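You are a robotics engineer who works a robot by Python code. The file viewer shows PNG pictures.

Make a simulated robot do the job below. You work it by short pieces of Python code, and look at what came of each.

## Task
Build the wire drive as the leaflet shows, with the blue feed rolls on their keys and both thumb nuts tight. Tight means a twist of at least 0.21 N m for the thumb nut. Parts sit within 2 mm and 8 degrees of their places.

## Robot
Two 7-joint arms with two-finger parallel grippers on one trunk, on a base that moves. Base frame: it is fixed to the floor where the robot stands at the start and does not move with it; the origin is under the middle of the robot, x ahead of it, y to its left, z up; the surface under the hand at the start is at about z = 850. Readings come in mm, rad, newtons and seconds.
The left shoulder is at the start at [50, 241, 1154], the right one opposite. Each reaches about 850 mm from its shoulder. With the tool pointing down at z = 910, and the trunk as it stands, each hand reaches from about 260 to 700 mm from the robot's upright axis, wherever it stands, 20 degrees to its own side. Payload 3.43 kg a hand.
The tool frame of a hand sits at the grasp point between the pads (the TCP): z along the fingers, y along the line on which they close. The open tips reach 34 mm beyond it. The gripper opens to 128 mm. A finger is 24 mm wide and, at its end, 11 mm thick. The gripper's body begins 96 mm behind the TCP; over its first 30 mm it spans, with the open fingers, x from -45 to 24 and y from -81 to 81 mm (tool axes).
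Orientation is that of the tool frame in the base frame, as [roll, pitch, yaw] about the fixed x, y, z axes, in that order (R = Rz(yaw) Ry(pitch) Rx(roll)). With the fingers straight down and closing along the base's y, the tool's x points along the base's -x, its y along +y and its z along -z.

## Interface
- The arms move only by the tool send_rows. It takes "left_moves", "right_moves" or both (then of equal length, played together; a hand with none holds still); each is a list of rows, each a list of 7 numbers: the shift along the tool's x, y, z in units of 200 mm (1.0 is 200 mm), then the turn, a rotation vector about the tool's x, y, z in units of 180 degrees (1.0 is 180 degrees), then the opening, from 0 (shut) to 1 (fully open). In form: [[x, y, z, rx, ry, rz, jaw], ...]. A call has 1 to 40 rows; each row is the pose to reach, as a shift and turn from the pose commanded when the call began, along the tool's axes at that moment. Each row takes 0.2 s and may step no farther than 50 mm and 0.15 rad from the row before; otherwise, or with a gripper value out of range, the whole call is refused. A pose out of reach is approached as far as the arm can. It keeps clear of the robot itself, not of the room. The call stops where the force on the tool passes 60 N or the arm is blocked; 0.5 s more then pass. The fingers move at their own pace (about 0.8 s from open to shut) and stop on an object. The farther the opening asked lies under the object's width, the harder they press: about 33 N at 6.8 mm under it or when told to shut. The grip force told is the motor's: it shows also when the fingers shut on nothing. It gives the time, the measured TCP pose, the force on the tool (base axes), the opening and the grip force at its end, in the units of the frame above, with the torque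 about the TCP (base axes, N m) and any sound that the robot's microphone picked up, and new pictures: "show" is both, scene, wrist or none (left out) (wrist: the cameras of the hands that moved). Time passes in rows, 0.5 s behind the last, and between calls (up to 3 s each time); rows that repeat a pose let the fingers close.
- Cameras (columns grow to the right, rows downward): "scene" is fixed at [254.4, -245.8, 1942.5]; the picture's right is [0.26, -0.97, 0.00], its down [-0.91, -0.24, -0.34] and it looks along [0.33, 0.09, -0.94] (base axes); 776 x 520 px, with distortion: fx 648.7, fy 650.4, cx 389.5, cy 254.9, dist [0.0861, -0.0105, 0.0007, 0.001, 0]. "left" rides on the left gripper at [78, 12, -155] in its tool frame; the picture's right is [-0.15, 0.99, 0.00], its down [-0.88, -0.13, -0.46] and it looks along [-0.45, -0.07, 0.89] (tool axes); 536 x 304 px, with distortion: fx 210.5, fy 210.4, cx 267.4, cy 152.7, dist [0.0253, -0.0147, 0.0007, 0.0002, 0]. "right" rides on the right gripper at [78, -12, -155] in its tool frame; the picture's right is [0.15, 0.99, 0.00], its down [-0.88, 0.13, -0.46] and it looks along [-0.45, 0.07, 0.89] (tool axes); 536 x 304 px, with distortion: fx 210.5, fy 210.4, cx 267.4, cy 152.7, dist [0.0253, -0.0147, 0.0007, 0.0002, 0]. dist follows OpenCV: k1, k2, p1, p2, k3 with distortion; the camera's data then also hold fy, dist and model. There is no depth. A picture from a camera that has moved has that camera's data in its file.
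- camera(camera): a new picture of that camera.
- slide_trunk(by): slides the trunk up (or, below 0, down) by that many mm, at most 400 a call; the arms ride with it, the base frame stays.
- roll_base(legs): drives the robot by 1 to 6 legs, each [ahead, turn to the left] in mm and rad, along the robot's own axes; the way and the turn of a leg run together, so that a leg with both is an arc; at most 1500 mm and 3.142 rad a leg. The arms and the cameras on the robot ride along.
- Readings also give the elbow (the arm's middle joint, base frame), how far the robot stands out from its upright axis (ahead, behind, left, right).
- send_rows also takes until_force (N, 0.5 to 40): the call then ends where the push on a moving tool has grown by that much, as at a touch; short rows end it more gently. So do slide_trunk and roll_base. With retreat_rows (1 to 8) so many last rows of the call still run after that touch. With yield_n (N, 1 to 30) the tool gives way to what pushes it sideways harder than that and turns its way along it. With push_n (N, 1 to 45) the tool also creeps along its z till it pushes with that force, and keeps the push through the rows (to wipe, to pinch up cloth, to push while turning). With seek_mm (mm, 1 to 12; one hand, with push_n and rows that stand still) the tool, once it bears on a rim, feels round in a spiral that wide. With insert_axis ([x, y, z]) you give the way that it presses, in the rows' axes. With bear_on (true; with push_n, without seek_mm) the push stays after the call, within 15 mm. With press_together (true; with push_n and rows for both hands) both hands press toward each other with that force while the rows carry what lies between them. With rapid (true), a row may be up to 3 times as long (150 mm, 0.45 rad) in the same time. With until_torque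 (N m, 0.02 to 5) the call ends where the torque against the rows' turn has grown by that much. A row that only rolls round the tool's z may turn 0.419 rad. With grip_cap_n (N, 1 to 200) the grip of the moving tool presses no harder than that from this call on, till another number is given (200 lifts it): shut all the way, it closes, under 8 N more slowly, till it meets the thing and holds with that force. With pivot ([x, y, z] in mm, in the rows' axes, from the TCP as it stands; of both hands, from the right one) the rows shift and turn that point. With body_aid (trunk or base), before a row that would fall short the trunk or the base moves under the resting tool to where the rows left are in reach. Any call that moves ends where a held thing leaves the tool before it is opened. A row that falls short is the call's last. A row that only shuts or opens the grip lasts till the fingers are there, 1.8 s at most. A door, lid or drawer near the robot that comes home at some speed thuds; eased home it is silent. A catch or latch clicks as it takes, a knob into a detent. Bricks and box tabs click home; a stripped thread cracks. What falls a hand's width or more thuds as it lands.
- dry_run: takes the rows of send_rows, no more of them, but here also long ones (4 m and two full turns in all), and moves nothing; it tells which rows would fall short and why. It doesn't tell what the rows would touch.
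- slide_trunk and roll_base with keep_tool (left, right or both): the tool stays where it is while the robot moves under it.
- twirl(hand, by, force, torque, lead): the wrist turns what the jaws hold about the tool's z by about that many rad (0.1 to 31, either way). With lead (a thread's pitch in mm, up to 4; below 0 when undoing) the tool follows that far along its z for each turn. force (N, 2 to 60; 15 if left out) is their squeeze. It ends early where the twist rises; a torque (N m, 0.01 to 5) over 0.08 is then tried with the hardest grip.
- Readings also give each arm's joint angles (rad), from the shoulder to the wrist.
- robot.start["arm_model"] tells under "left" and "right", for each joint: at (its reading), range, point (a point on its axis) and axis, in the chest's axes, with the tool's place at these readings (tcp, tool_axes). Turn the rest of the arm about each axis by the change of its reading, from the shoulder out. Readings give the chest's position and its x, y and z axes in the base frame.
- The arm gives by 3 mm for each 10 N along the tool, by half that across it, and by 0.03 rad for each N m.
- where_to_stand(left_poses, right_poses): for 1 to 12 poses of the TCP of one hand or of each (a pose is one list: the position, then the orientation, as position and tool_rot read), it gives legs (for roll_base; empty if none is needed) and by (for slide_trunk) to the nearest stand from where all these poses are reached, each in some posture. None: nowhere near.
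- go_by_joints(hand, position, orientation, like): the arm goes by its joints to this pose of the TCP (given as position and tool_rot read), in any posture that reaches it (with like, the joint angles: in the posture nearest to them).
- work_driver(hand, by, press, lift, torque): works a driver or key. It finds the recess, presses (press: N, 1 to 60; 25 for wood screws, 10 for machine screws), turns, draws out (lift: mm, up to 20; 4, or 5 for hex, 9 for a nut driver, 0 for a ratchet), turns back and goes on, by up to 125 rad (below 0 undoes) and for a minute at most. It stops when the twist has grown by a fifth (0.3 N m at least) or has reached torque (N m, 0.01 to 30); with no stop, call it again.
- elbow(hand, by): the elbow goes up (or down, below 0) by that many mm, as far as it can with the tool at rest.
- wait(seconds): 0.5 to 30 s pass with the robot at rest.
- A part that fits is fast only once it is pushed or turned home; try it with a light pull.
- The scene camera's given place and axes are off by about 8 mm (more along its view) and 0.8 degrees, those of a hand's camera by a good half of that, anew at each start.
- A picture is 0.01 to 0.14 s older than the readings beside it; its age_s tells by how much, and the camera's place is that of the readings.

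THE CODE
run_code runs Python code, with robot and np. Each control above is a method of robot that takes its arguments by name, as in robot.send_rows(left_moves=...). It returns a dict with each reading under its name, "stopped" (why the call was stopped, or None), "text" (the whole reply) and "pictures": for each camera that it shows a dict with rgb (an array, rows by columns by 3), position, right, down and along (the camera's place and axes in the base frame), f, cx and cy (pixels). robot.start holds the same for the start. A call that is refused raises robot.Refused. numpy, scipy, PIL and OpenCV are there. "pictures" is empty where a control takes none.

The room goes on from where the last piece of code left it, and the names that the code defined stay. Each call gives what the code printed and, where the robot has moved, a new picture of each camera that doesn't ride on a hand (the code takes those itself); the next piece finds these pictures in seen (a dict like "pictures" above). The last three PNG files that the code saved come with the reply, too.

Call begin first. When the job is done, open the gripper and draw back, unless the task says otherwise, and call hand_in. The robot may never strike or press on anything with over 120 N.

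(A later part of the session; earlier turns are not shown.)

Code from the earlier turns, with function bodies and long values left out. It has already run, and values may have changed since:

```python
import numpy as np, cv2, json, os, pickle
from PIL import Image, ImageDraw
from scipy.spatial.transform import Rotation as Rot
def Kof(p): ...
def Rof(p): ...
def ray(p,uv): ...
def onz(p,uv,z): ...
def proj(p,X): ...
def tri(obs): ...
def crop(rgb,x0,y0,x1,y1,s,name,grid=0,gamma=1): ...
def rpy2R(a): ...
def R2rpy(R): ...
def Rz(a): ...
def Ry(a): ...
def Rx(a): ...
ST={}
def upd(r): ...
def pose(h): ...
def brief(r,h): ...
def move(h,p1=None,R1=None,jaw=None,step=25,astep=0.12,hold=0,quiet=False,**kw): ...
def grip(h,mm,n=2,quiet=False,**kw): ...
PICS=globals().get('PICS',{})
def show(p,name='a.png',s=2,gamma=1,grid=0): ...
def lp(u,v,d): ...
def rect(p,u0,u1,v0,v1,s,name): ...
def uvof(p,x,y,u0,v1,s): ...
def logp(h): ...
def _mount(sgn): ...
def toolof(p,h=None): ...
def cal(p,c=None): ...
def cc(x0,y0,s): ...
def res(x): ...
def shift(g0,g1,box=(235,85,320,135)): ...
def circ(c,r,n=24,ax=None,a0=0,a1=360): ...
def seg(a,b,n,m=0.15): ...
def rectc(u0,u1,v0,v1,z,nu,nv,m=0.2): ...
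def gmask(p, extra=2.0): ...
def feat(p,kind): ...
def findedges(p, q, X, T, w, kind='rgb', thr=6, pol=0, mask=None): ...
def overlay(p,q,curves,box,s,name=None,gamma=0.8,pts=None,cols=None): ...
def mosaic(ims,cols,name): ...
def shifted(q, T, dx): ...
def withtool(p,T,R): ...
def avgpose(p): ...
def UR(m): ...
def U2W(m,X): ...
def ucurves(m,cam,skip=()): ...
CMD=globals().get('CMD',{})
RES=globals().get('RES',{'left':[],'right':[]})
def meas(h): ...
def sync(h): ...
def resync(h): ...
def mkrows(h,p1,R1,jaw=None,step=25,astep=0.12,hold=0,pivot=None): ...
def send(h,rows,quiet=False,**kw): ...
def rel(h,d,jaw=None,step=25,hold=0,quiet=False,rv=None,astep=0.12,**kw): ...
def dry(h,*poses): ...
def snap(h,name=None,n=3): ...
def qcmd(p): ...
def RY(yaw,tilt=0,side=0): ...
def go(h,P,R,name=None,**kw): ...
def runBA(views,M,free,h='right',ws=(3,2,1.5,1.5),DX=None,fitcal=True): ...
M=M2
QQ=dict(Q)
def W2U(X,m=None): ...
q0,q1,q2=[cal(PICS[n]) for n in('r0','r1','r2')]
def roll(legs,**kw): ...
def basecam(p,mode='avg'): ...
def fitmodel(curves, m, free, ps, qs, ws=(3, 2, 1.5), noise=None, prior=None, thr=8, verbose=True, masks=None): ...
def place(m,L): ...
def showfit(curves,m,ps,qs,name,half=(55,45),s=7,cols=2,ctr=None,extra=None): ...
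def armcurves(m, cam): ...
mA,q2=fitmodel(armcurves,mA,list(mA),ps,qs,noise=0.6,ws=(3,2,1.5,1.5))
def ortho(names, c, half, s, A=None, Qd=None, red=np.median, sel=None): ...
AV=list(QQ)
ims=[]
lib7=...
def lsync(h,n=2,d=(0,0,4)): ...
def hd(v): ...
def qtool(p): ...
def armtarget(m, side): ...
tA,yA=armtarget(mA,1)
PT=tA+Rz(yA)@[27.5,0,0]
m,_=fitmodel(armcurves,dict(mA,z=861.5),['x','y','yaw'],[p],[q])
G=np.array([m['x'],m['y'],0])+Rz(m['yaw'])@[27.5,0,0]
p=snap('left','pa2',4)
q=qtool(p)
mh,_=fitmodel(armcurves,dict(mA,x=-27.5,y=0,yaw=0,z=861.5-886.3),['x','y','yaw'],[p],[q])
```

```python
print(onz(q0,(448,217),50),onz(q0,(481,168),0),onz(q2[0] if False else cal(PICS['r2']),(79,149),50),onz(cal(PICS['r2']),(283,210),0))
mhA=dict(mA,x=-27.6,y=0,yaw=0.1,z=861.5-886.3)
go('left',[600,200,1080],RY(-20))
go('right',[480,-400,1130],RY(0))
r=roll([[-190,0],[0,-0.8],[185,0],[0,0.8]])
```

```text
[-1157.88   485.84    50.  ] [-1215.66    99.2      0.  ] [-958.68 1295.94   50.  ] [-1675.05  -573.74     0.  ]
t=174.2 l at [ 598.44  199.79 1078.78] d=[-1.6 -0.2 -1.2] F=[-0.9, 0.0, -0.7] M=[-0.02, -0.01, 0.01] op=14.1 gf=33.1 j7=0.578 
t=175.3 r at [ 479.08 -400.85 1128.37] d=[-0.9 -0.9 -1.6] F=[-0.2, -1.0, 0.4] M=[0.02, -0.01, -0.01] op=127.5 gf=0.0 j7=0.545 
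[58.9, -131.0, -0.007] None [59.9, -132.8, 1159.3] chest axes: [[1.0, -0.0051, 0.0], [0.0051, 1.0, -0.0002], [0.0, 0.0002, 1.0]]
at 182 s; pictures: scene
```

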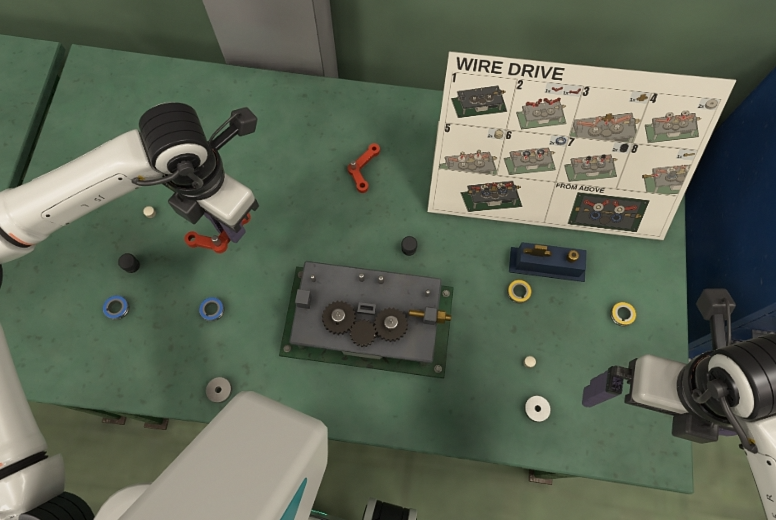

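```python
lib8=r'''
def localize(p,skip=(),ws=(3,2,1.5),extra=None,mask=None,verbose=True,sdp=0.8):
    T,R=avgpose(p); q0=cal(withtool(p,T,R)); dx=np.zeros(6)
    for w in ws:
        q=shifted(q0,T,dx); C=[c[1:] for c in ucurves(M,q['position'],skip)]+(extra(q['position']) if extra else [])
        mk=gmask(p) if mask is None else gmask(p)|mask
        L=[findedges(p,q,X,Tn,w,kind,8 if kind!='rgb' else 5,pol,mk) for X,Tn,kind,pol in C]
        n,t,ok=[np.concatenate([l[i] for l in L]) for i in range(3)]; X=np.concatenate([c[0] for c in C])[ok]; n=n[ok];t=t[ok]
        f=lambda d:((proj(shifted(q0,T,d),X)-t)*n).sum(1)/0.25
        Pr=np.diag([1/sdp**2]*3+[1/0.05**2]*3)
        for it in range(8):
            r=f(dx); J=np.array([(f(dx+e*1e-3)-r)/1e-3 for e in np.eye(6)]).T; wt=0.4/(1+(r/(w*(2 if it<2 else 0.7)))**2)
            Hs=J.T@(J*wt[:,None])+Pr; dx=dx-np.linalg.solve(Hs,J.T@(wt*r)+Pr@dx)
    p['q']=shifted(q0,T,dx); p['T']=T+dx[:3]; p['Rt']=Rot.from_rotvec(np.radians(dx[3:])).as_matrix()@R
    if verbose: print('loc',p['T'],'dx',dx[:3],'n',ok.sum(),'med',round(np.median(np.abs(f(dx)))*.25,2),'vs cmd',p['T']-p['cmd'][0],np.degrees(Rot.from_matrix(p['Rt']@p['cmd'][1].T).as_rotvec()))
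    return p['T'],p['Rt']
def redmask(p):
    a=p['rgb'].astype(int); m=((a[...,0]-a[...,1])>45)&((a[...,1]-a[...,2])<35)
    return cv2.dilate(m.astype(np.uint8),np.ones((5,5),np.uint8))>0
def servo(h,P,R,name='sv',skip=(),n=3,tol=0.25,extra=None,maskf=redmask,**kw):
    # bring the true (picture-localised) tool pose to P,R; afterwards CMD equals the true pose
    for i in range(n+1):
        p=snap(h,name,3); T,Rt=localize(p,skip,extra=extra,mask=maskf(p) if maskf else None)
        e=np.linalg.norm((T-P)[:2]); ez=abs(T[2]-P[2]); er=np.degrees(Rot.from_matrix(Rt@R.T).magnitude())
        if (e<tol and ez<0.6 and er<0.15) or i==n: break
        CMD[h]=(T,Rt); RES[h]=[]
        # come in from above so that friction acts the same way each time
        move(h,np.array(P)+[0,0,4],R,quiet=True,step=5); move(h,P,R,quiet=True,step=2,hold=1)
    CMD[h]=(T,Rt); RES[h]=[]
    return p
def pinsC():
    return [U2W(M,circ((u,v,z),r,16)[0]) for u,v,z,r in[(-94.6,38.3,941.3,2.8),(94.6,38.3,941.3,2.8),(-16,50.4,942.3,3.7),(16,50.4,942.3,3.7)]]
def showloc(p,name='a.png',extra=(),box=(150,0,400,215),s=5):
    C=[c[1] for c in ucurves(M,p['q']['position'])]
    return overlay(p,p['q'],C+list(extra),box,s,name,cols=[(0,255,255)]*len(C)+[(255,255,0)]*len(extra))
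def heldworld(mh,T,R):
    # pose of a level held part (given in the level tool frame) in the world
    y=hd(R[:,0]); A=R@np.diag([1.,-1,-1]); t=T+A@[mh['x'],mh['y'],mh['z']]
    return dict(mh,x=t[0],y=t[1],z=t[2],yaw=y+mh.get('yaw',0))
def toolfor(mh,t,yaw,tilt=None):
    R=RY(yaw-mh.get('yaw',0)); return np.array(t)-R@np.diag([1.,-1,-1])@[mh['x'],mh['y'],mh['z']],R
'''
open('lib8.py','w').write(lib8); exec(lib8)
r=roll([[55,0]])
# arm bottom = TCP-36.3 ; pins top 942.5
P,R=toolfor(mhA,tA+[0,0,942.5+11.5+6],yA); print(P)
if dry('left',(P+[0,0,50],R),(P,R),(P-[0,0,28],R)):
    go('left',P+[0,0,50],R); go('left',P,R,step=8,hold=1)
    p=servo('left',P,R,'svA')
    mw=heldworld(mhA,p['T'],p['Rt']); showloc(p,extra=pinsC()+[c[0] for c in armcurves(mw,None)],box=(170,40,390,215),s=6)
```

```text
[113.9, -132.3, -0.005] None [114.7, -132.8, 1159.0] chest axes: [[1.0, -0.0051, 0.0003], [0.0051, 1.0, 0.0], [-0.0003, 0.0, 1.0]]
[ 541.48 -211.41  984.8 ]
every row is in reach
t=186.9 l at [ 542.62 -211.34 1035.31] d=[1.1 0.1 0.5] F=[0.4, 0.4, -0.1] M=[0.03, 0.01, 0.01] op=14.1 gf=33.4 j7=0.253 
t=188.7 l at [ 542.37 -210.88  986.41] d=[0.9 0.5 1.6] F=[0.1, 0.7, -0.1] M=[0.02, 0.0, -0.01] op=14.1 gf=32.6 j7=0.272 
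loc [ 542.62 -211.13  984.59] dx [ 0.25 -0.25 -1.81] n 31 med 0.12 vs cmd [ 1.14  0.28 -0.21] [-0.1  -0.17 -0.03]
loc [ 541.94 -211.85  983.73] dx [ 0.42  0.49 -0.91] n 31 med 0.08 vs cmd [ 0.46 -0.44 -1.07] [-0.13 -0.1   0.04]
loc [ 542.53 -211.82  985.07] dx [ 0.25  0.04 -1.72] n 31 med 0.18 vs cmd [ 1.05 -0.41  0.27] [0.22 0.46 0.02]
loc [ 541.21 -211.06  985.01] dx [ 0.33 -0.38 -0.7 ] n 31 med 0.09 vs cmd [-0.27  0.35  0.21] [-0.1  -0.16  0.  ]
at 193 s; pictures: scene, a.png
```

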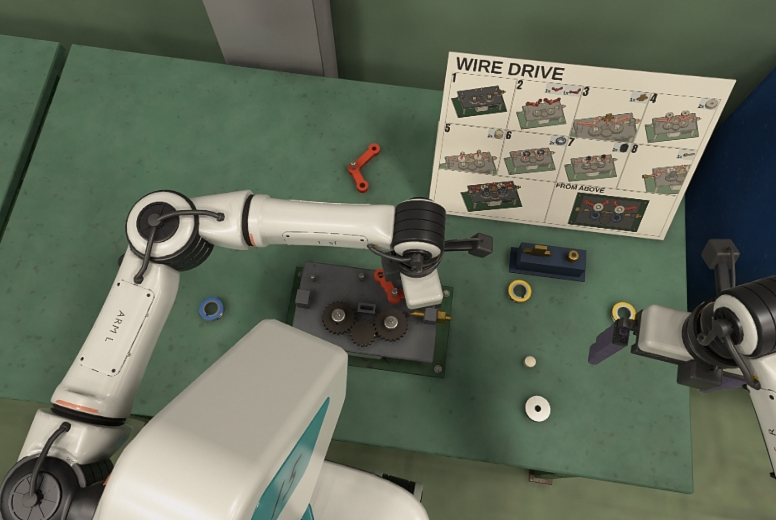

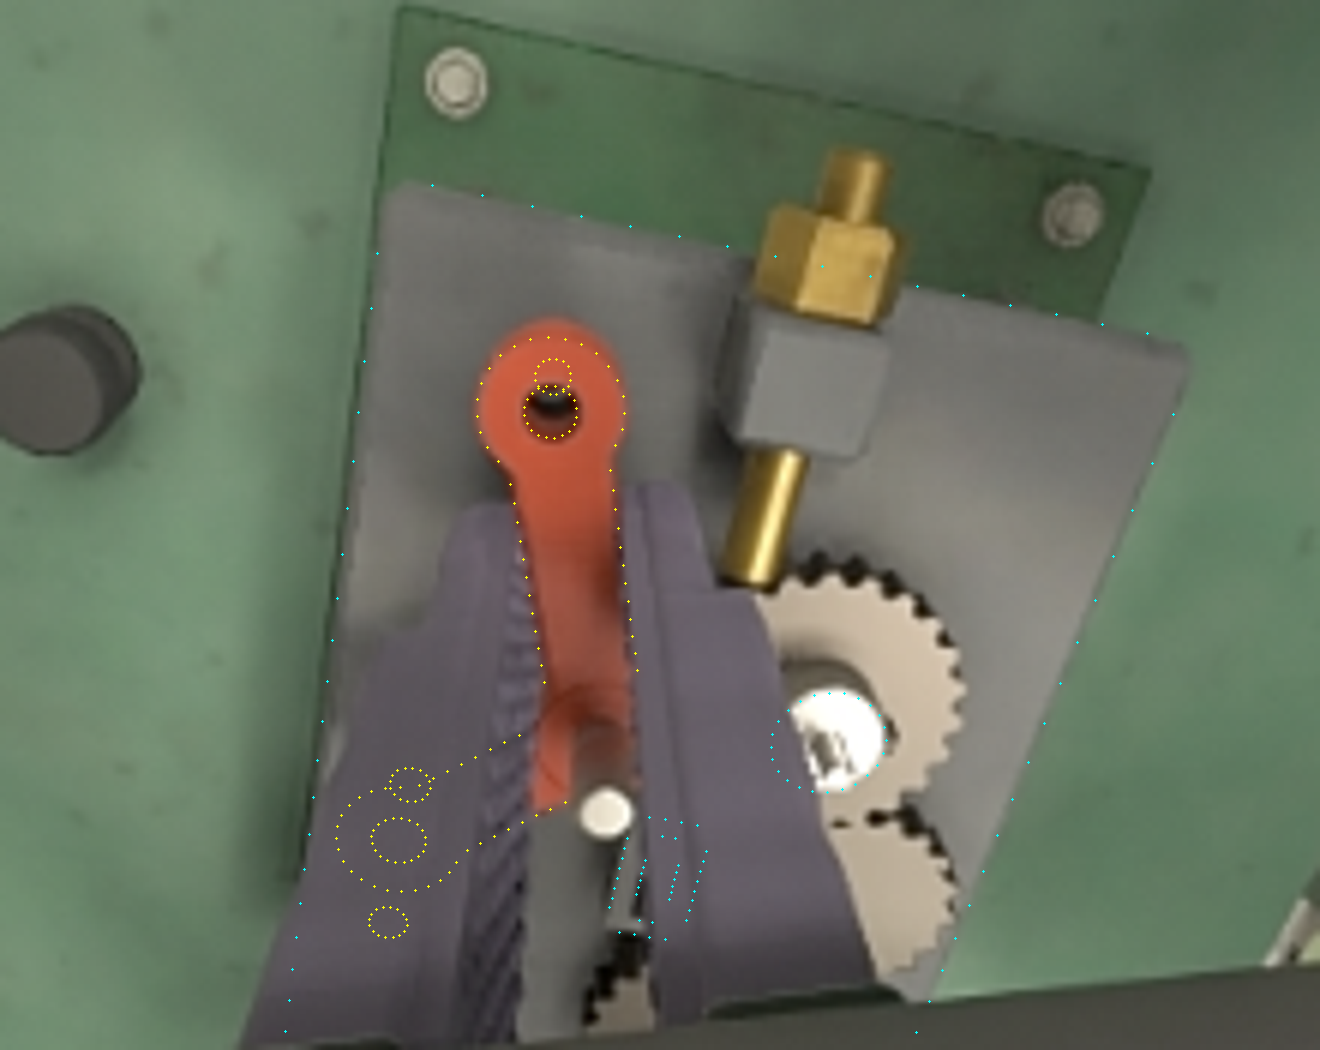

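```python
def down(h,z,step=1.0,f=6,**kw):
    P,R=CMD[h]; return move(h,[P[0],P[1],z],R,step=step,until_force=f,**kw)
r=down('left',973,1.0,5)
p=snap('left','svA2'); localize(p,mask=redmask(p)); mw=heldworld(mhA,p['T'],p['Rt']); showloc(p,extra=pinsC()+[c[0] for c in armcurves(mw,None)],box=(200,60,340,200),s=7)
```

```text
t=196.3 l at [ 540.34 -210.69  974.24] d=[-0.9  0.4  1.2] F=[-0.8, -0.4, -0.6] M=[0.0, 0.03, -0.03] op=14.1 gf=33.0 j7=0.281 
loc [ 541.36 -211.25  972.87] dx [ 1.02 -0.56 -1.37] n 31 med 0.09 vs cmd [ 0.15 -0.19 -0.13] [-0.   -0.09 -0.  ]
at 196 s; pictures: scene, a.png
```

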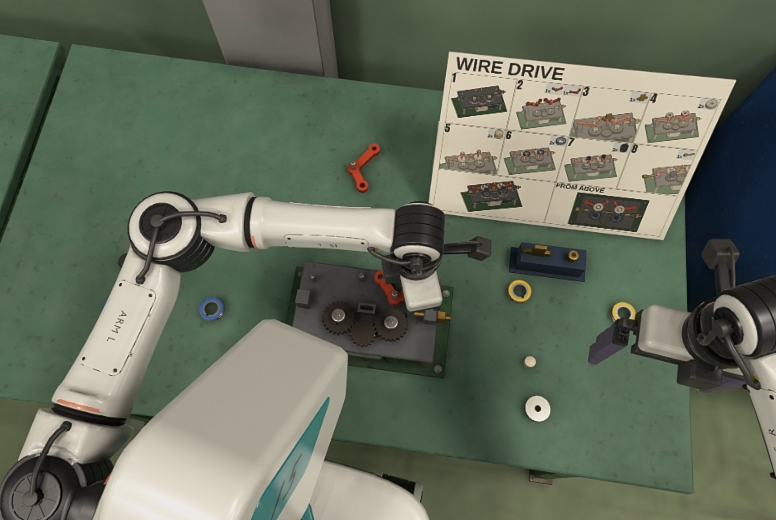

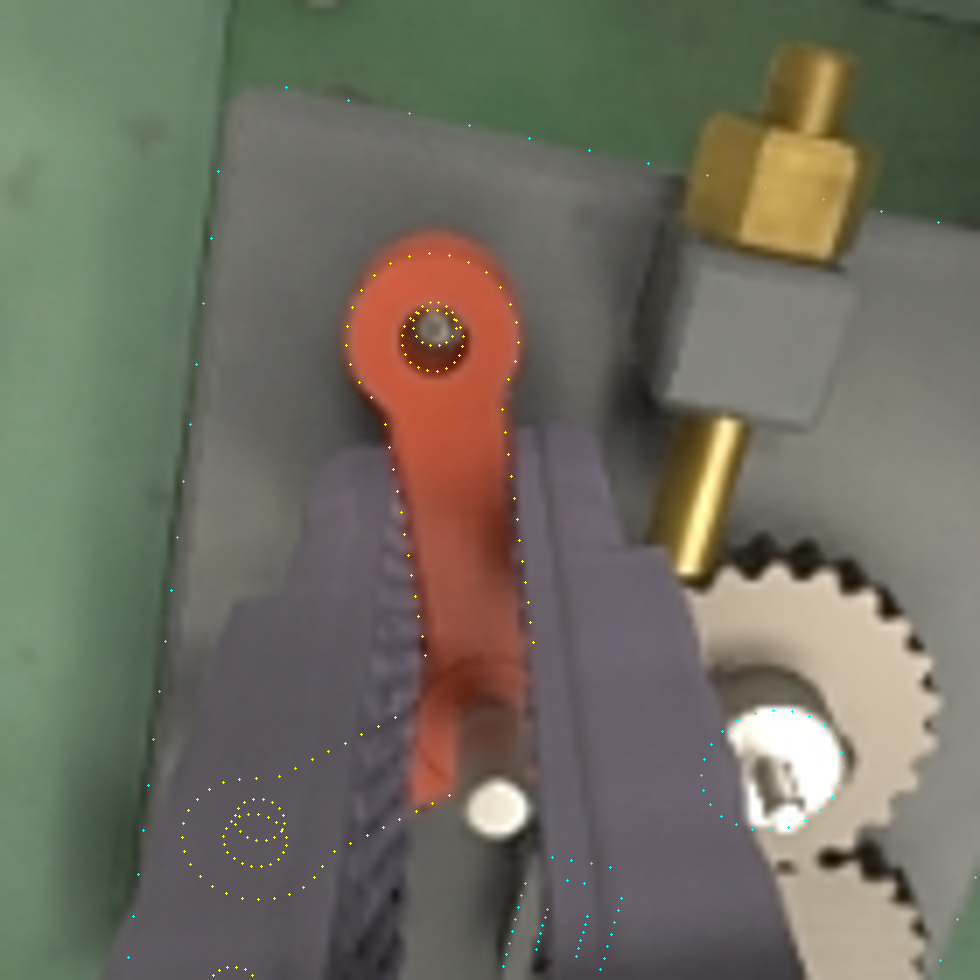

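```python
r=down('left',953,1.0,6)
p=snap('left','svA3'); localize(p,mask=redmask(p)); mw=heldworld(mhA,p['T'],p['Rt']); showloc(p,extra=pinsC()+[c[0] for c in armcurves(mw,None)],box=(200,60,340,200),s=5)
```

```text
t=200.2 l at [ 540.78 -211.15  960.87] d=[-0.4 -0.1  7.9] F=[0.6, -0.2, 0.7] M=[0.04, 0.03, 0.04] op=14.1 gf=32.8 j7=0.283 LINE stopped in row 17 (left hand): the force on the tool changed by as much as was asked; the commanded pose now lies on the row's line, as far along as the tool got
loc [ 541.59 -211.24  959.7 ] dx [ 0.8  -0.09 -1.17] n 31 med 0.12 vs cmd [ 0.37 -0.18 -1.17] [ 0.03 -0.01 -0.  ]
at 200 s; pictures: scene, a.png
```

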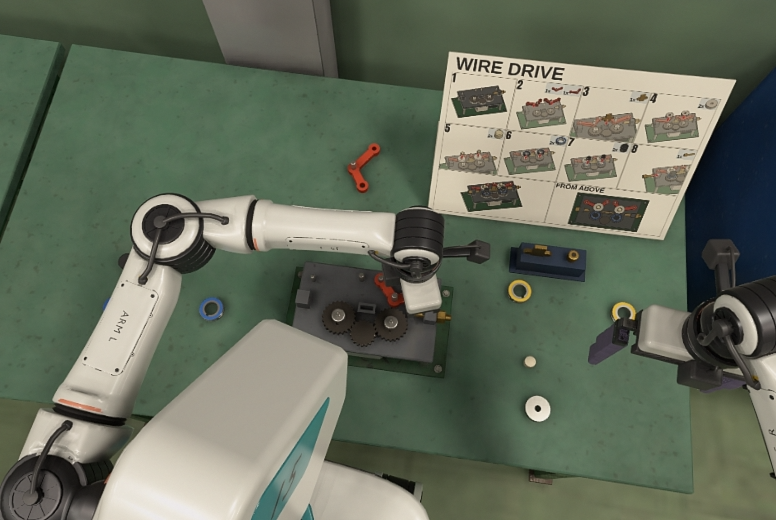

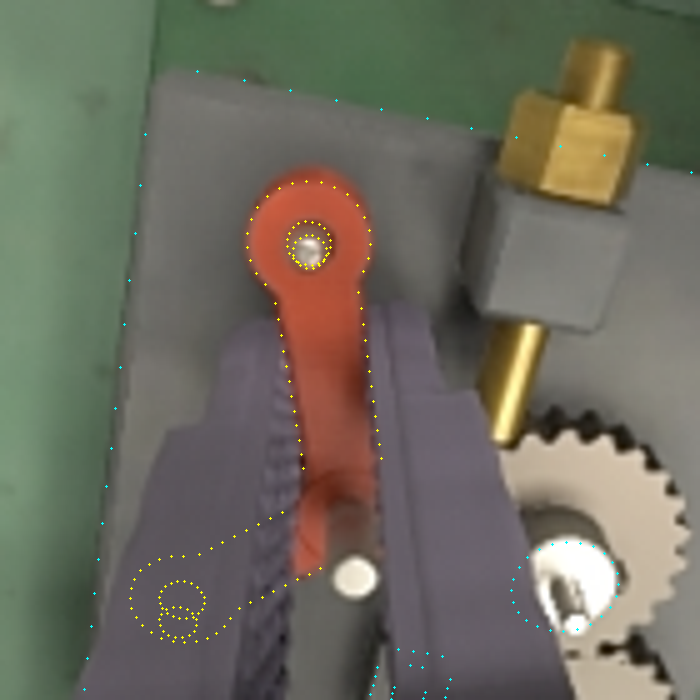

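```python
r=down('left',954,0.6,14)
grip('left',21,2)
rel('left',[0,0,25],step=6); rel('left',[0,0,35],jaw=100)
go('left',[520,-170,1020],RY(-20),'chkA1',hold=1,jaw=128)
go('left',[560,-150,1020],RY(30),'chkA2',hold=1)
ps=[PICS['chkA1'],PICS['chkA2']]
for p in ps: localize(p,mask=redmask(p))
m1,_=fitmodel(armcurves,dict(mA,x=tA[0],y=tA[1],z=935.5,yaw=yA,rx=0,ry=0),['x','y','z','yaw','rx','ry'],ps,[p['q'] for p in ps])
print(W2U([m1['x'],m1['y'],m1['z']]))
showfit(armcurves,m1,ps,[p['q'] for p in ps],'a.png',half=(65,55),s=6)
```

```text
t=203.5 l at [ 540.79 -211.22  960.83] d=[-0.4 -0.2  6.8] F=[0.1, 0.1, 0.1] M=[0.02, -0.02, -0.01] op=14.1 gf=32.9 j7=0.283 LINE stopped in row 12 (left hand): the force on the tool changed by as much as was asked; the commanded pose now lies on the row's line, as far along as the tool got
t=204.5 l at [ 540.   -210.82  961.82] d=[-1.2  0.2  1. ] F=[0.2, 0.4, 0.2] M=[0.0, -0.01, 0.0] op=20.9 gf=0.2 j7=0.286 
t=205.8 l at [ 540.79 -210.24  985.96] d=[-0.4  0.8  0.1] F=[0.2, -0.4, -0.7] M=[0.04, 0.0, 0.0] op=21.2 gf=0.1 j7=0.279 
t=207.0 l at [ 540.91 -211.46 1019.63] d=[-0.3 -0.4 -1.2] F=[-0.3, 0.6, -0.1] M=[0.0, 0.0, 0.03] op=99.8 gf=0.1 j7=0.267 
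t=208.7 l at [ 519.55 -170.28 1019.89] d=[-0.5 -0.3 -0.1] F=[-0.1, -0.2, 0.1] M=[0.03, -0.04, -0.01] op=128.0 gf=0.1 j7=1.117 
t=210.7 l at [ 558.63 -150.1  1020.  ] d=[-1.4 -0.1 -0. ] F=[0.1, -0.2, -0.5] M=[0.0, 0.01, -0.01] op=128.0 gf=0.0 j7=1.852 
loc [ 519.26 -169.95 1018.85] dx [-0.29  0.33 -1.05] n 152 med 0.12 vs cmd [-0.74  0.05 -1.15] [-0.04 -0.16 -0.06]
loc [ 558.41 -150.12 1019.47] dx [-0.22 -0.02 -0.53] n 152 med 0.15 vs cmd [-1.59 -0.12 -0.53] [ 0.03 -0.02  0.33]
x=529.69±0.07 y=-186.34±0.07 z=936.39±0.34 yaw=-64.75±0.10 rx=-0.16±0.65 ry=-0.57±0.47 | n 225 med 0.1
[ 42.2   20.36 936.39]
at 211 s; pictures: scene, a.png
```

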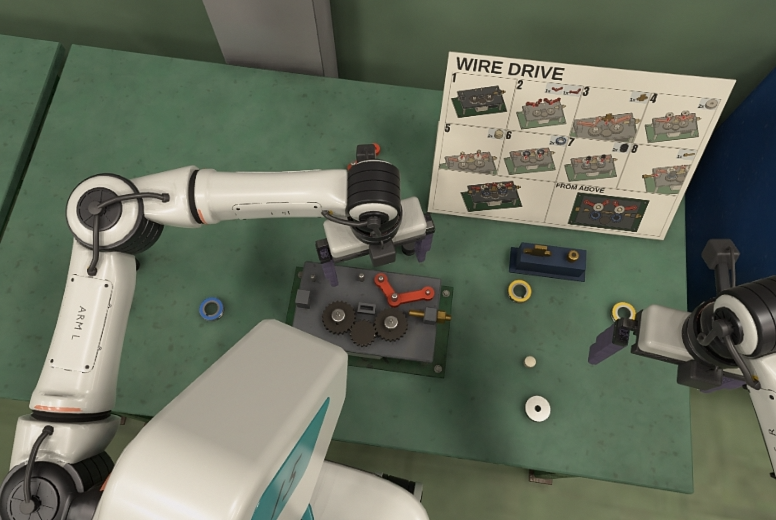

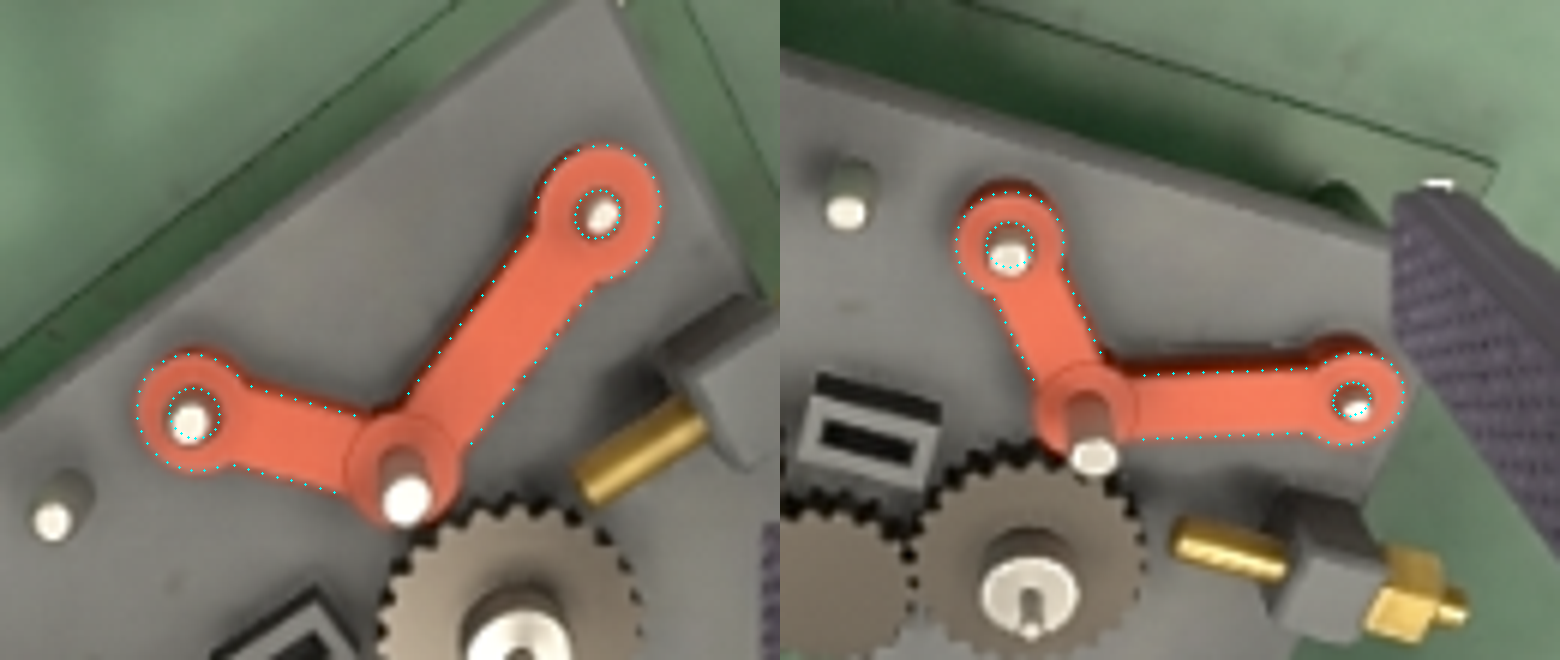

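```python
mAR=dict(m1)
P=U2W(M,[-60,48,0])
go('left',P+[0,0,1010],RY(-84),jaw=3,hold=2)
p=servo('left',P+[0,0,972],RY(-84),n=0) if False else None
go('left',P+[0,0,968],RY(-84),step=8); p=snap('left','tmp'); localize(p,mask=redmask(p))
r=down('left',950,0.8,3); p=snap('left','tmp'); localize(p,mask=redmask(p))
rel('left',[0,0,20],step=8); go('left',[600,0,1080],RY(-110),jaw=128)
r=roll([[0,-0.38]])
```

```text
t=214.6 l at [ 544.86  -81.65 1010.91] d=[-1.2  0.1  0.9] F=[-0.8, 0.4, 0.5] M=[0.02, -0.01, -0.01] op=2.6 gf=0.0 j7=-0.115 
t=216.2 l at [545.87 -82.7  967.47] d=[-0.2 -1.  -0.5] F=[-0.3, 0.5, 0.0] M=[0.0, 0.01, 0.01] op=2.6 gf=0.1 j7=-0.115 
loc [545.61 -82.   967.69] dx [-0.26  0.7   0.22] n 110 med 0.16 vs cmd [-0.42 -0.26 -0.31] [ 0.24 -0.22 -0.2 ]
t=219.7 l at [544.69 -81.13 959.32] d=[-1.3  0.6  9.3] F=[0.5, 0.6, 0.3] M=[0.0, 0.04, -0.01] op=2.6 gf=0.1 j7=-0.113 LINE stopped in row 15 (left hand): the force on the tool changed by as much as was asked; the commanded pose now lies on the row's line, as far along as the tool got
loc [545.35 -81.43 958.61] dx [ 0.66 -0.29 -0.71] n 106 med 0.17 vs cmd [-0.68  0.31 -0.71] [ 0.19 -0.19 -0.14]
t=220.7 l at [545.11 -81.91 978.01] d=[-0.9 -0.2 -1.3] F=[0.4, -0.5, 0.0] M=[-0.02, -0.02, 0.01] op=2.6 gf=0.1 j7=-0.115 
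t=222.4 l at [ 599.43   -0.38 1078.48] d=[-0.6 -0.4 -1.5] F=[0.9, 0.7, -0.3] M=[-0.01, 0.0, 0.01] op=127.7 gf=0.1 j7=-0.89 
[112.7, -134.1, -0.385] None [115.4, -132.4, 1160.8] chest axes: [[0.927, -0.3752, -0.0001], [0.3752, 0.927, -0.0004], [0.0003, 0.0004, 1.0]]
at 224 s; pictures: scene
```

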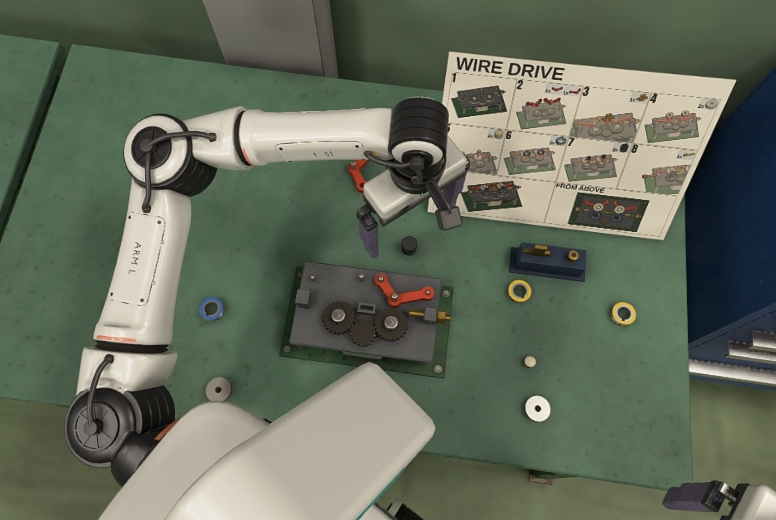

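```python
print(CMD['left'][0],hd(CMD['left'][1][:,0]))
go('left',[700,-20,1060],RY(-170))
if dry('left',([770,-20,980],RY(-215)),([800,-60,930],RY(-218)),([800,-60,886],RY(-218))):
    p=go('left',[780,-25,980],RY(-215),'B0',hold=1)
    q=basecam(p)[0]; show(p,'a.png',3,grid=20)
    print(tri([(basecam(PICS['leaf6'])[0],(188/3,317/3)),(basecam(PICS['b2'])[0],(1480-1072,137))]))
```

```text
[ 613.28 -188.38 1078.65] -131.8434590596316
t=226.1 l at [ 699.87  -21.58 1061.43] d=[-0.1 -1.6  1.4] F=[-0.6, 0.1, 0.8] M=[0.02, -0.01, -0.02] op=127.7 gf=0.0 j7=-1.972 
left hand would fall short: row 2, 3 (row 2: joint 7 at its end (1 is at the shoulder); short by 42.0 mm and 0.052 rad; another posture of the arm reaches the last pose; with body_aid the robot looks for a place from which the rows are in reach)
at 226 s; pictures: scene
```

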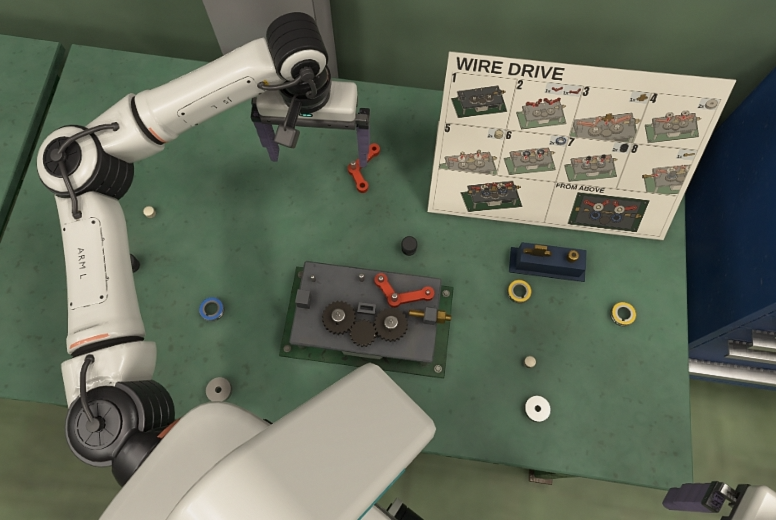

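```python
p=go('left',[790,-10,990],RY(-180),'B0',hold=1)
q=basecam(p)[0]; show(p,'a.png',3,grid=20)
print(ST['left_joint angles'])
```

```text
t=227.7 l at [790.78 -12.01 991.13] d=[ 0.8 -2.   1.1] F=[-0.5, 0.4, 0.1] M=[0.05, 0.0, 0.01] op=127.7 gf=0.1 j7=-2.452 
[1.682, 0.74, -1.55, 1.042, -1.552, 1.698, -2.452]
at 228 s; pictures: scene, a.png
```

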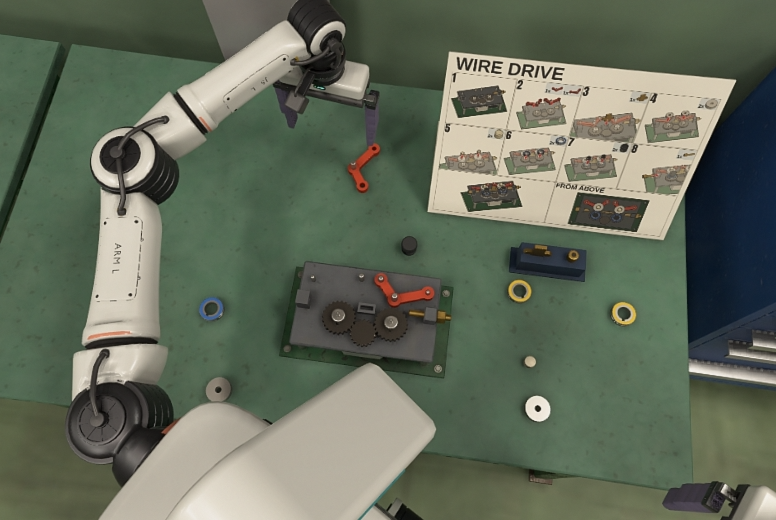

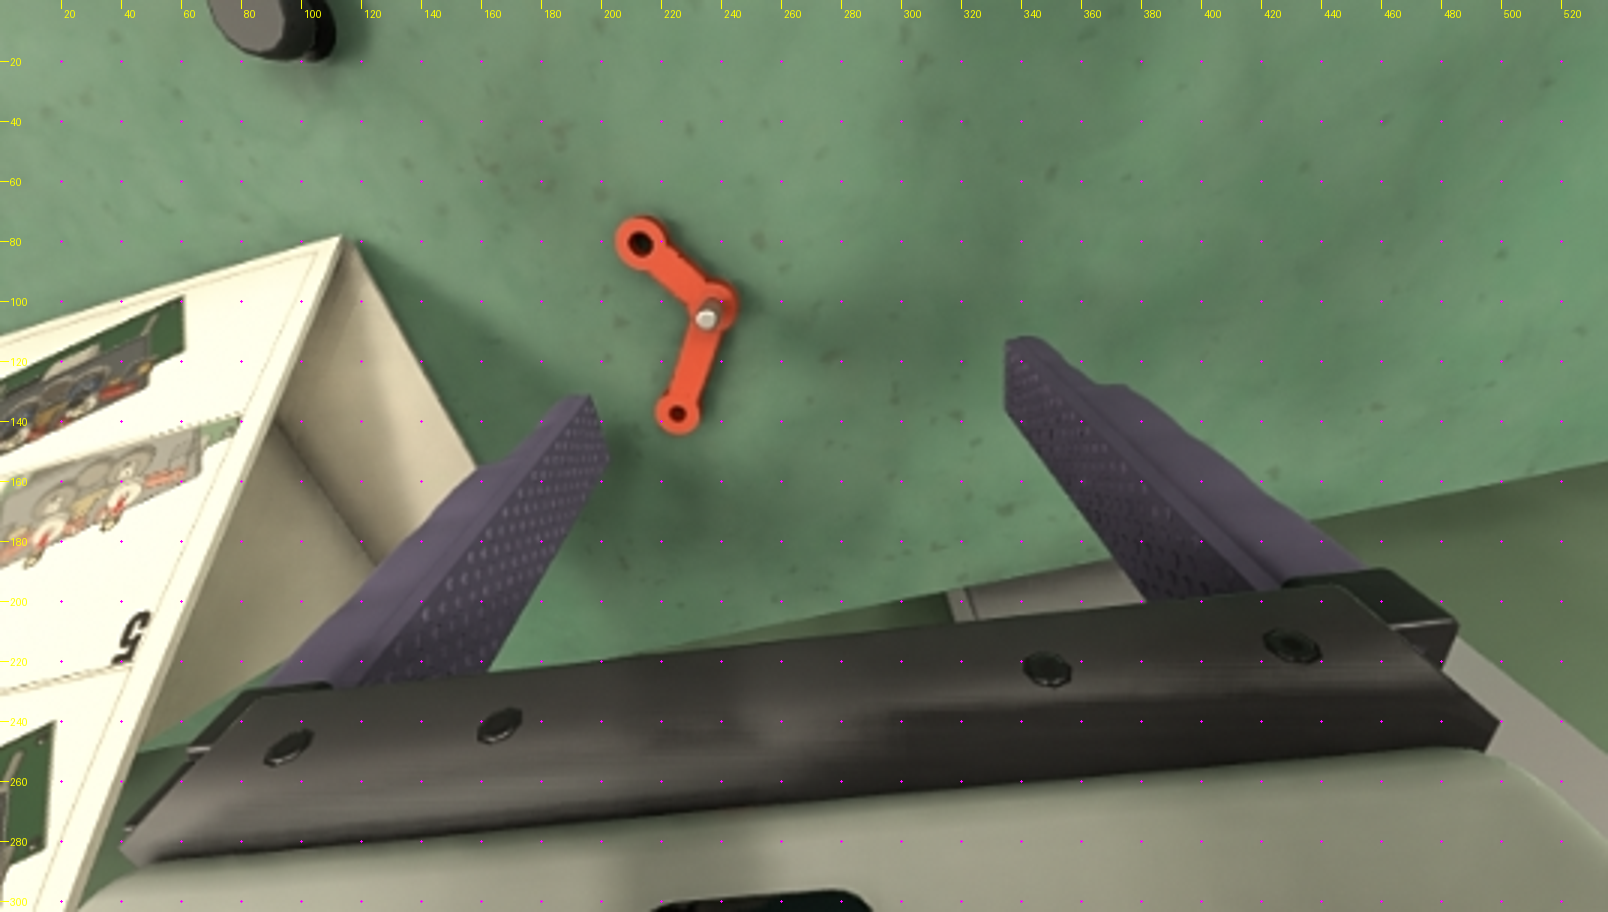

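```python
H1=onz(q,(225.5,137.3),861.7);H2=onz(q,(213,80.3),861.7);AX=onz(q,(235,106),882.5)
mB=dict(mA,x=AX[0],y=AX[1],z=861.7,yaw=hd(H1-AX),ang=-mA['ang'])
print(hd(H2-AX)-hd(H1-AX))
mB,_=fitmodel(armcurves,mB,['x','y','yaw'],[p],[q])
print('leaflet corner',onz(q,(113.5,78),853),onz(q,(158,154),851),tri([(q,(113.5,78)),(basecam(PICS['leaf6'])[0],(188/3,317/3))]))
G=np.array([mB['x'],mB['y'],0])+Rz(mB['yaw'])@[27.5,0,0]; print(G)
dry('left',(G+[0,0,950],RY(mB['yaw']-180)),(G+[0,0,886],RY(mB['yaw']-180)))
tB,yB=armtarget(mB,-1); print(tB,yB)
```

```text
-112.78475398132787
x=778.16±0.10 y=-48.62±0.07 yaw=-29.40±0.12 | n 120 med 0.11
leaflet corner [ 727.41 -202.92  853.  ] [ 843.32 -188.52  851.  ] (array([ 727.24, -201.72,  854.69]), array([0.08, 0.08]))
[802.12 -62.12   0.  ]
every row is in reach
[ 520.54 -102.34    0.  ] 77.24468166602492
at 228 s; pictures: scene
```

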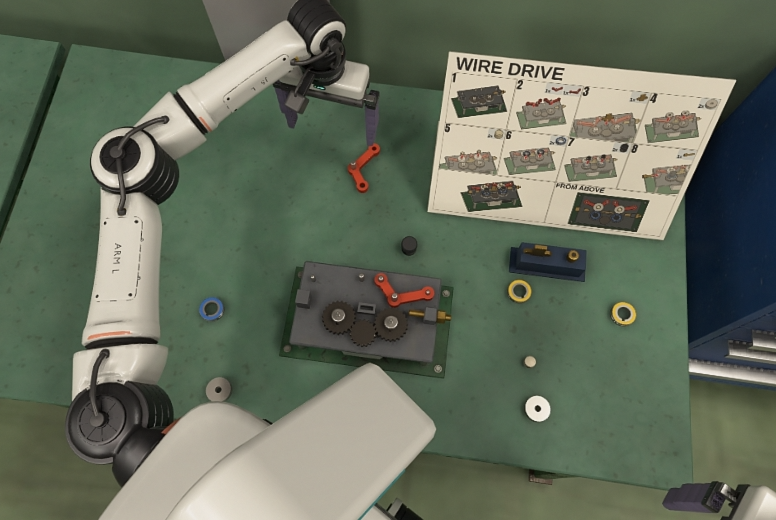

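```python
go('left',G+[0,0,950],RY(mB['yaw']-180),jaw=32)
go('left',G+[0,0,920],RY(mB['yaw']-180),step=10)
lsync('left')
p=snap('left','pb',4); q=qcmd(p)
m,_=fitmodel(armcurves,mB,['x','y','yaw'],[p],[q])
G=np.array([m['x'],m['y'],0])+Rz(m['yaw'])@[27.5,0,0]
if dry('left',(G+[0,0,886],RY(m['yaw']-180))):
    go('left',G+[0,0,902],RY(m['yaw']-180),step=10)
    r=go('left',G+[0,0,886.3],RY(m['yaw']-180),step=3,until_force=4)
    if not r['stopped']:
        grip('left',0,2)
        p1=snap('left','pb1',4)
        rel('left',[0,0,15],step=5); rel('left',[0,0,60])
        p2=snap('left','pb2',4); q=qtool(p2)
        mhB,_=fitmodel(armcurves,dict(mB,x=27.5,y=0,yaw=180,z=861.7-886.3),['x','y','yaw'],[p1],[q])
        mh2,_=fitmodel(armcurves,mhB,['x','y','yaw'],[p2],[q])
        showfit(armcurves,mhB,[p1,p2],[q,q],'a.png',half=(50,60),s=7)
```

```text
t=229.5 l at [802.36 -63.29 950.87] d=[ 0.2 -1.2  0.9] F=[-0.5, -0.6, 0.4] M=[0.0, 0.01, 0.03] op=31.7 gf=0.1 j7=-2.95 
t=230.6 l at [802.16 -62.57 921.43] d=[ 0.  -0.4  1.4] F=[-0.6, 0.0, -0.2] M=[0.02, -0.01, 0.02] op=31.7 gf=0.1 j7=-2.948 
lsync [ 0.61 -1.38  0.8   0.33 -0.2   0.17]
x=777.96±0.08 y=-48.61±0.05 yaw=-29.36±0.09 | n 117 med 0.08
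every row is in reach
t=233.5 l at [801.16 -60.64 900.86] d=[-0.8  1.5 -1.1] F=[0.2, -0.1, 0.1] M=[-0.02, -0.01, 0.02] op=31.7 gf=0.1 j7=-2.958 
t=235.1 l at [802.03 -62.47 886.88] d=[ 0.1 -0.4  0.6] F=[-0.2, 0.4, -1.7] M=[0.01, 0.0, 0.01] op=31.7 gf=0.0 j7=-2.962 
t=236.0 l at [801.78 -61.83 886.36] d=[-0.1  0.3  0.1] F=[0.7, -0.2, -0.1] M=[0.02, -0.04, 0.01] op=14.0 gf=33.1 j7=-2.971 
t=237.0 l at [802.02 -61.96 901.67] d=[0.1 0.1 0.4] F=[-0.7, -0.5, -0.6] M=[0.01, -0.01, 0.02] op=14.0 gf=33.3 j7=-2.967 
t=238.2 l at [803.12 -61.16 961.24] d=[ 1.2  0.9 -0.1] F=[0.5, -0.3, -0.1] M=[-0.01, 0.0, 0.02] op=14.0 gf=33.0 j7=-2.972 
x=27.09±0.10 y=0.05±0.08 yaw=180.09±0.14 | n 57 med 0.14
x=27.11±0.10 y=-0.02±0.08 yaw=179.97±0.14 | n 56 med 0.2
at 238 s; pictures: scene, a.png
```

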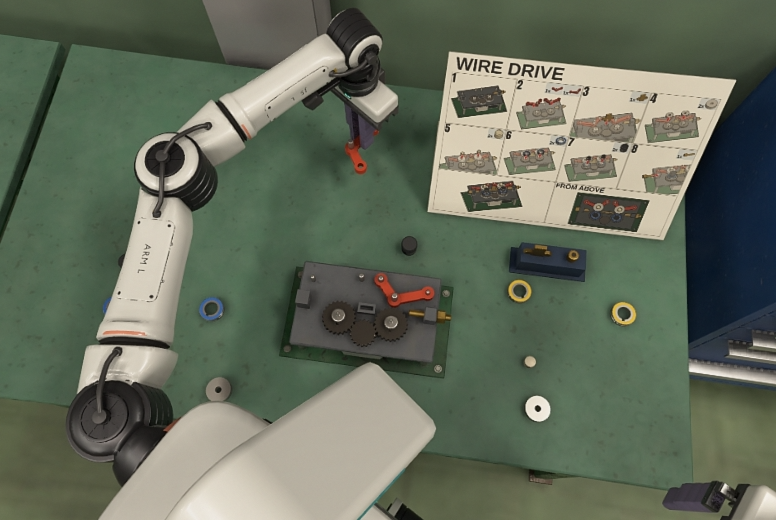

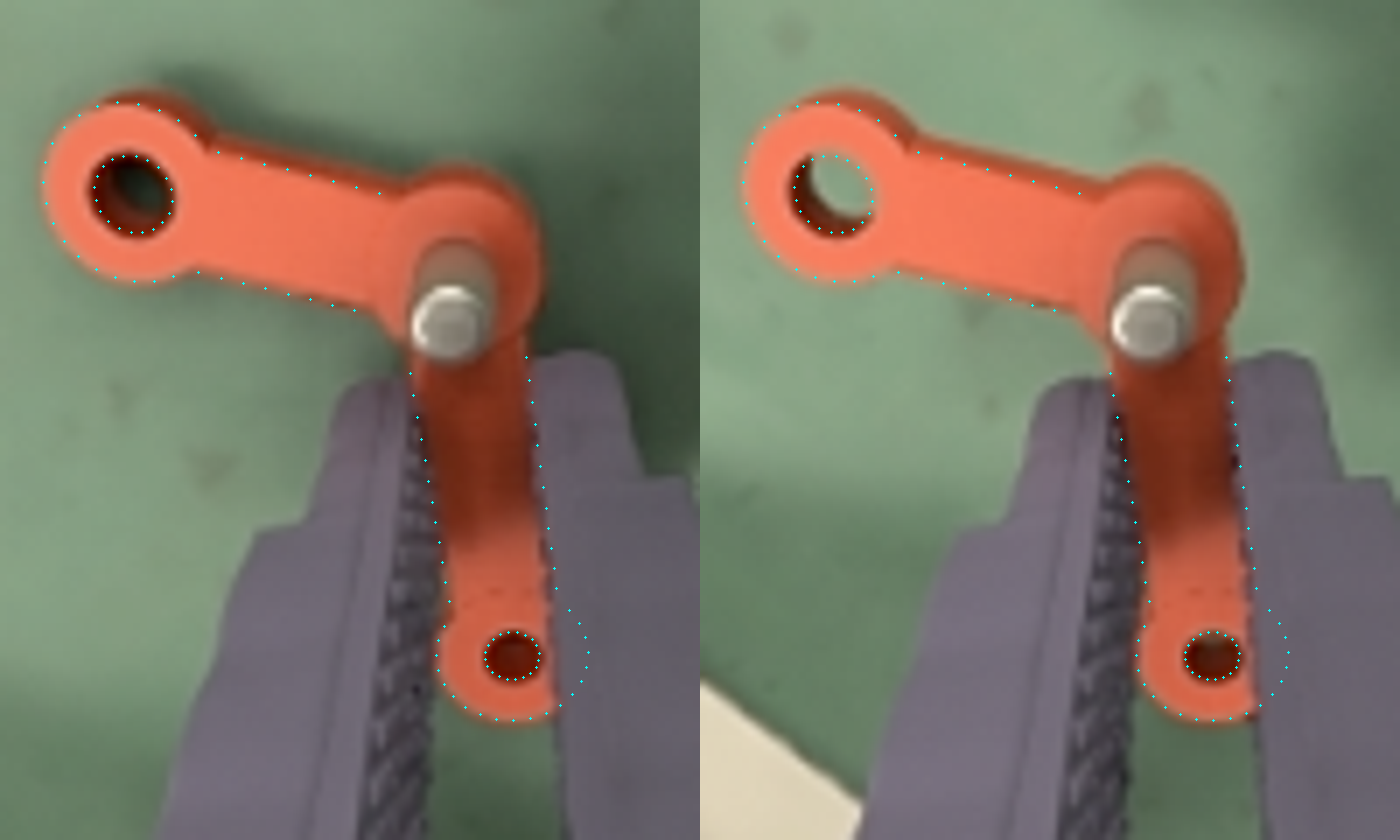

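```python
go('left',[690,-30,1070],RY(-170))
r=roll([[0,0.38]])
P,R=toolfor(mhB,tB+[0,0,942.5+11.7+6],yB); print(P,hd(R[:,0]))
if dry('left',(P+[0,0,60],R),(P,R),(P-[0,0,26],R)):
    go('left',P+[0,0,60],R); go('left',P,R,step=8,hold=1)
    p=servo('left',P,R,'svB',tol=0.35)
    mw=heldworld(mhB,p['T'],p['Rt']); showloc(p,extra=pinsC()+[c[0] for c in armcurves(mw,None)],box=(170,0,390,215),s=5)
```

```text
t=240.6 l at [ 691.68  -28.18 1070.23] d=[1.7 1.8 0.2] F=[0.2, -0.5, -0.7] M=[-0.01, -0.02, 0.03] op=14.0 gf=33.1 j7=-1.953 
[116.7, -133.3, -0.005] None [114.8, -131.5, 1156.7] chest axes: [[1.0, -0.0075, 0.0], [0.0075, 1.0, 0.0001], [0.0, -0.0001, 1.0]]
[526.51 -75.91 984.8 ] -102.84939500923662
every row is in reach
t=245.4 l at [ 527.05  -74.68 1044.22] d=[ 0.5  1.2 -0.6] F=[0.3, 0.5, -0.2] M=[-0.01, 0.02, 0.03] op=14.0 gf=33.1 j7=-0.438 
t=247.4 l at [526.97 -74.57 984.43] d=[ 0.5  1.3 -0.4] F=[-0.2, 0.1, -1.0] M=[-0.02, -0.01, -0.01] op=14.0 gf=33.0 j7=-0.412 
loc [527.24 -75.3  984.77] dx [ 0.27 -0.73  0.35] n 103 med 0.17 vs cmd [ 0.72  0.62 -0.03] [-0.12 -0.25 -0.31]
loc [527.3  -76.21 984.81] dx [0.19 0.19 0.31] n 101 med 0.15 vs cmd [ 0.79 -0.3   0.01] [0.11 0.27 0.32]
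loc [526.21 -76.43 985.62] dx [ 0.15 -1.01  0.29] n 102 med 0.17 vs cmd [-0.31 -0.51  0.82] [ 0.31 -0.17 -0.21]
loc [527.07 -75.52 984.8 ] dx [ 0.43  0.53 -0.16] n 103 med 0.18 vs cmd [ 0.56  0.39 -0.  ] [-0.29  0.2   0.28]
at 252 s; pictures: scene, a.png
```

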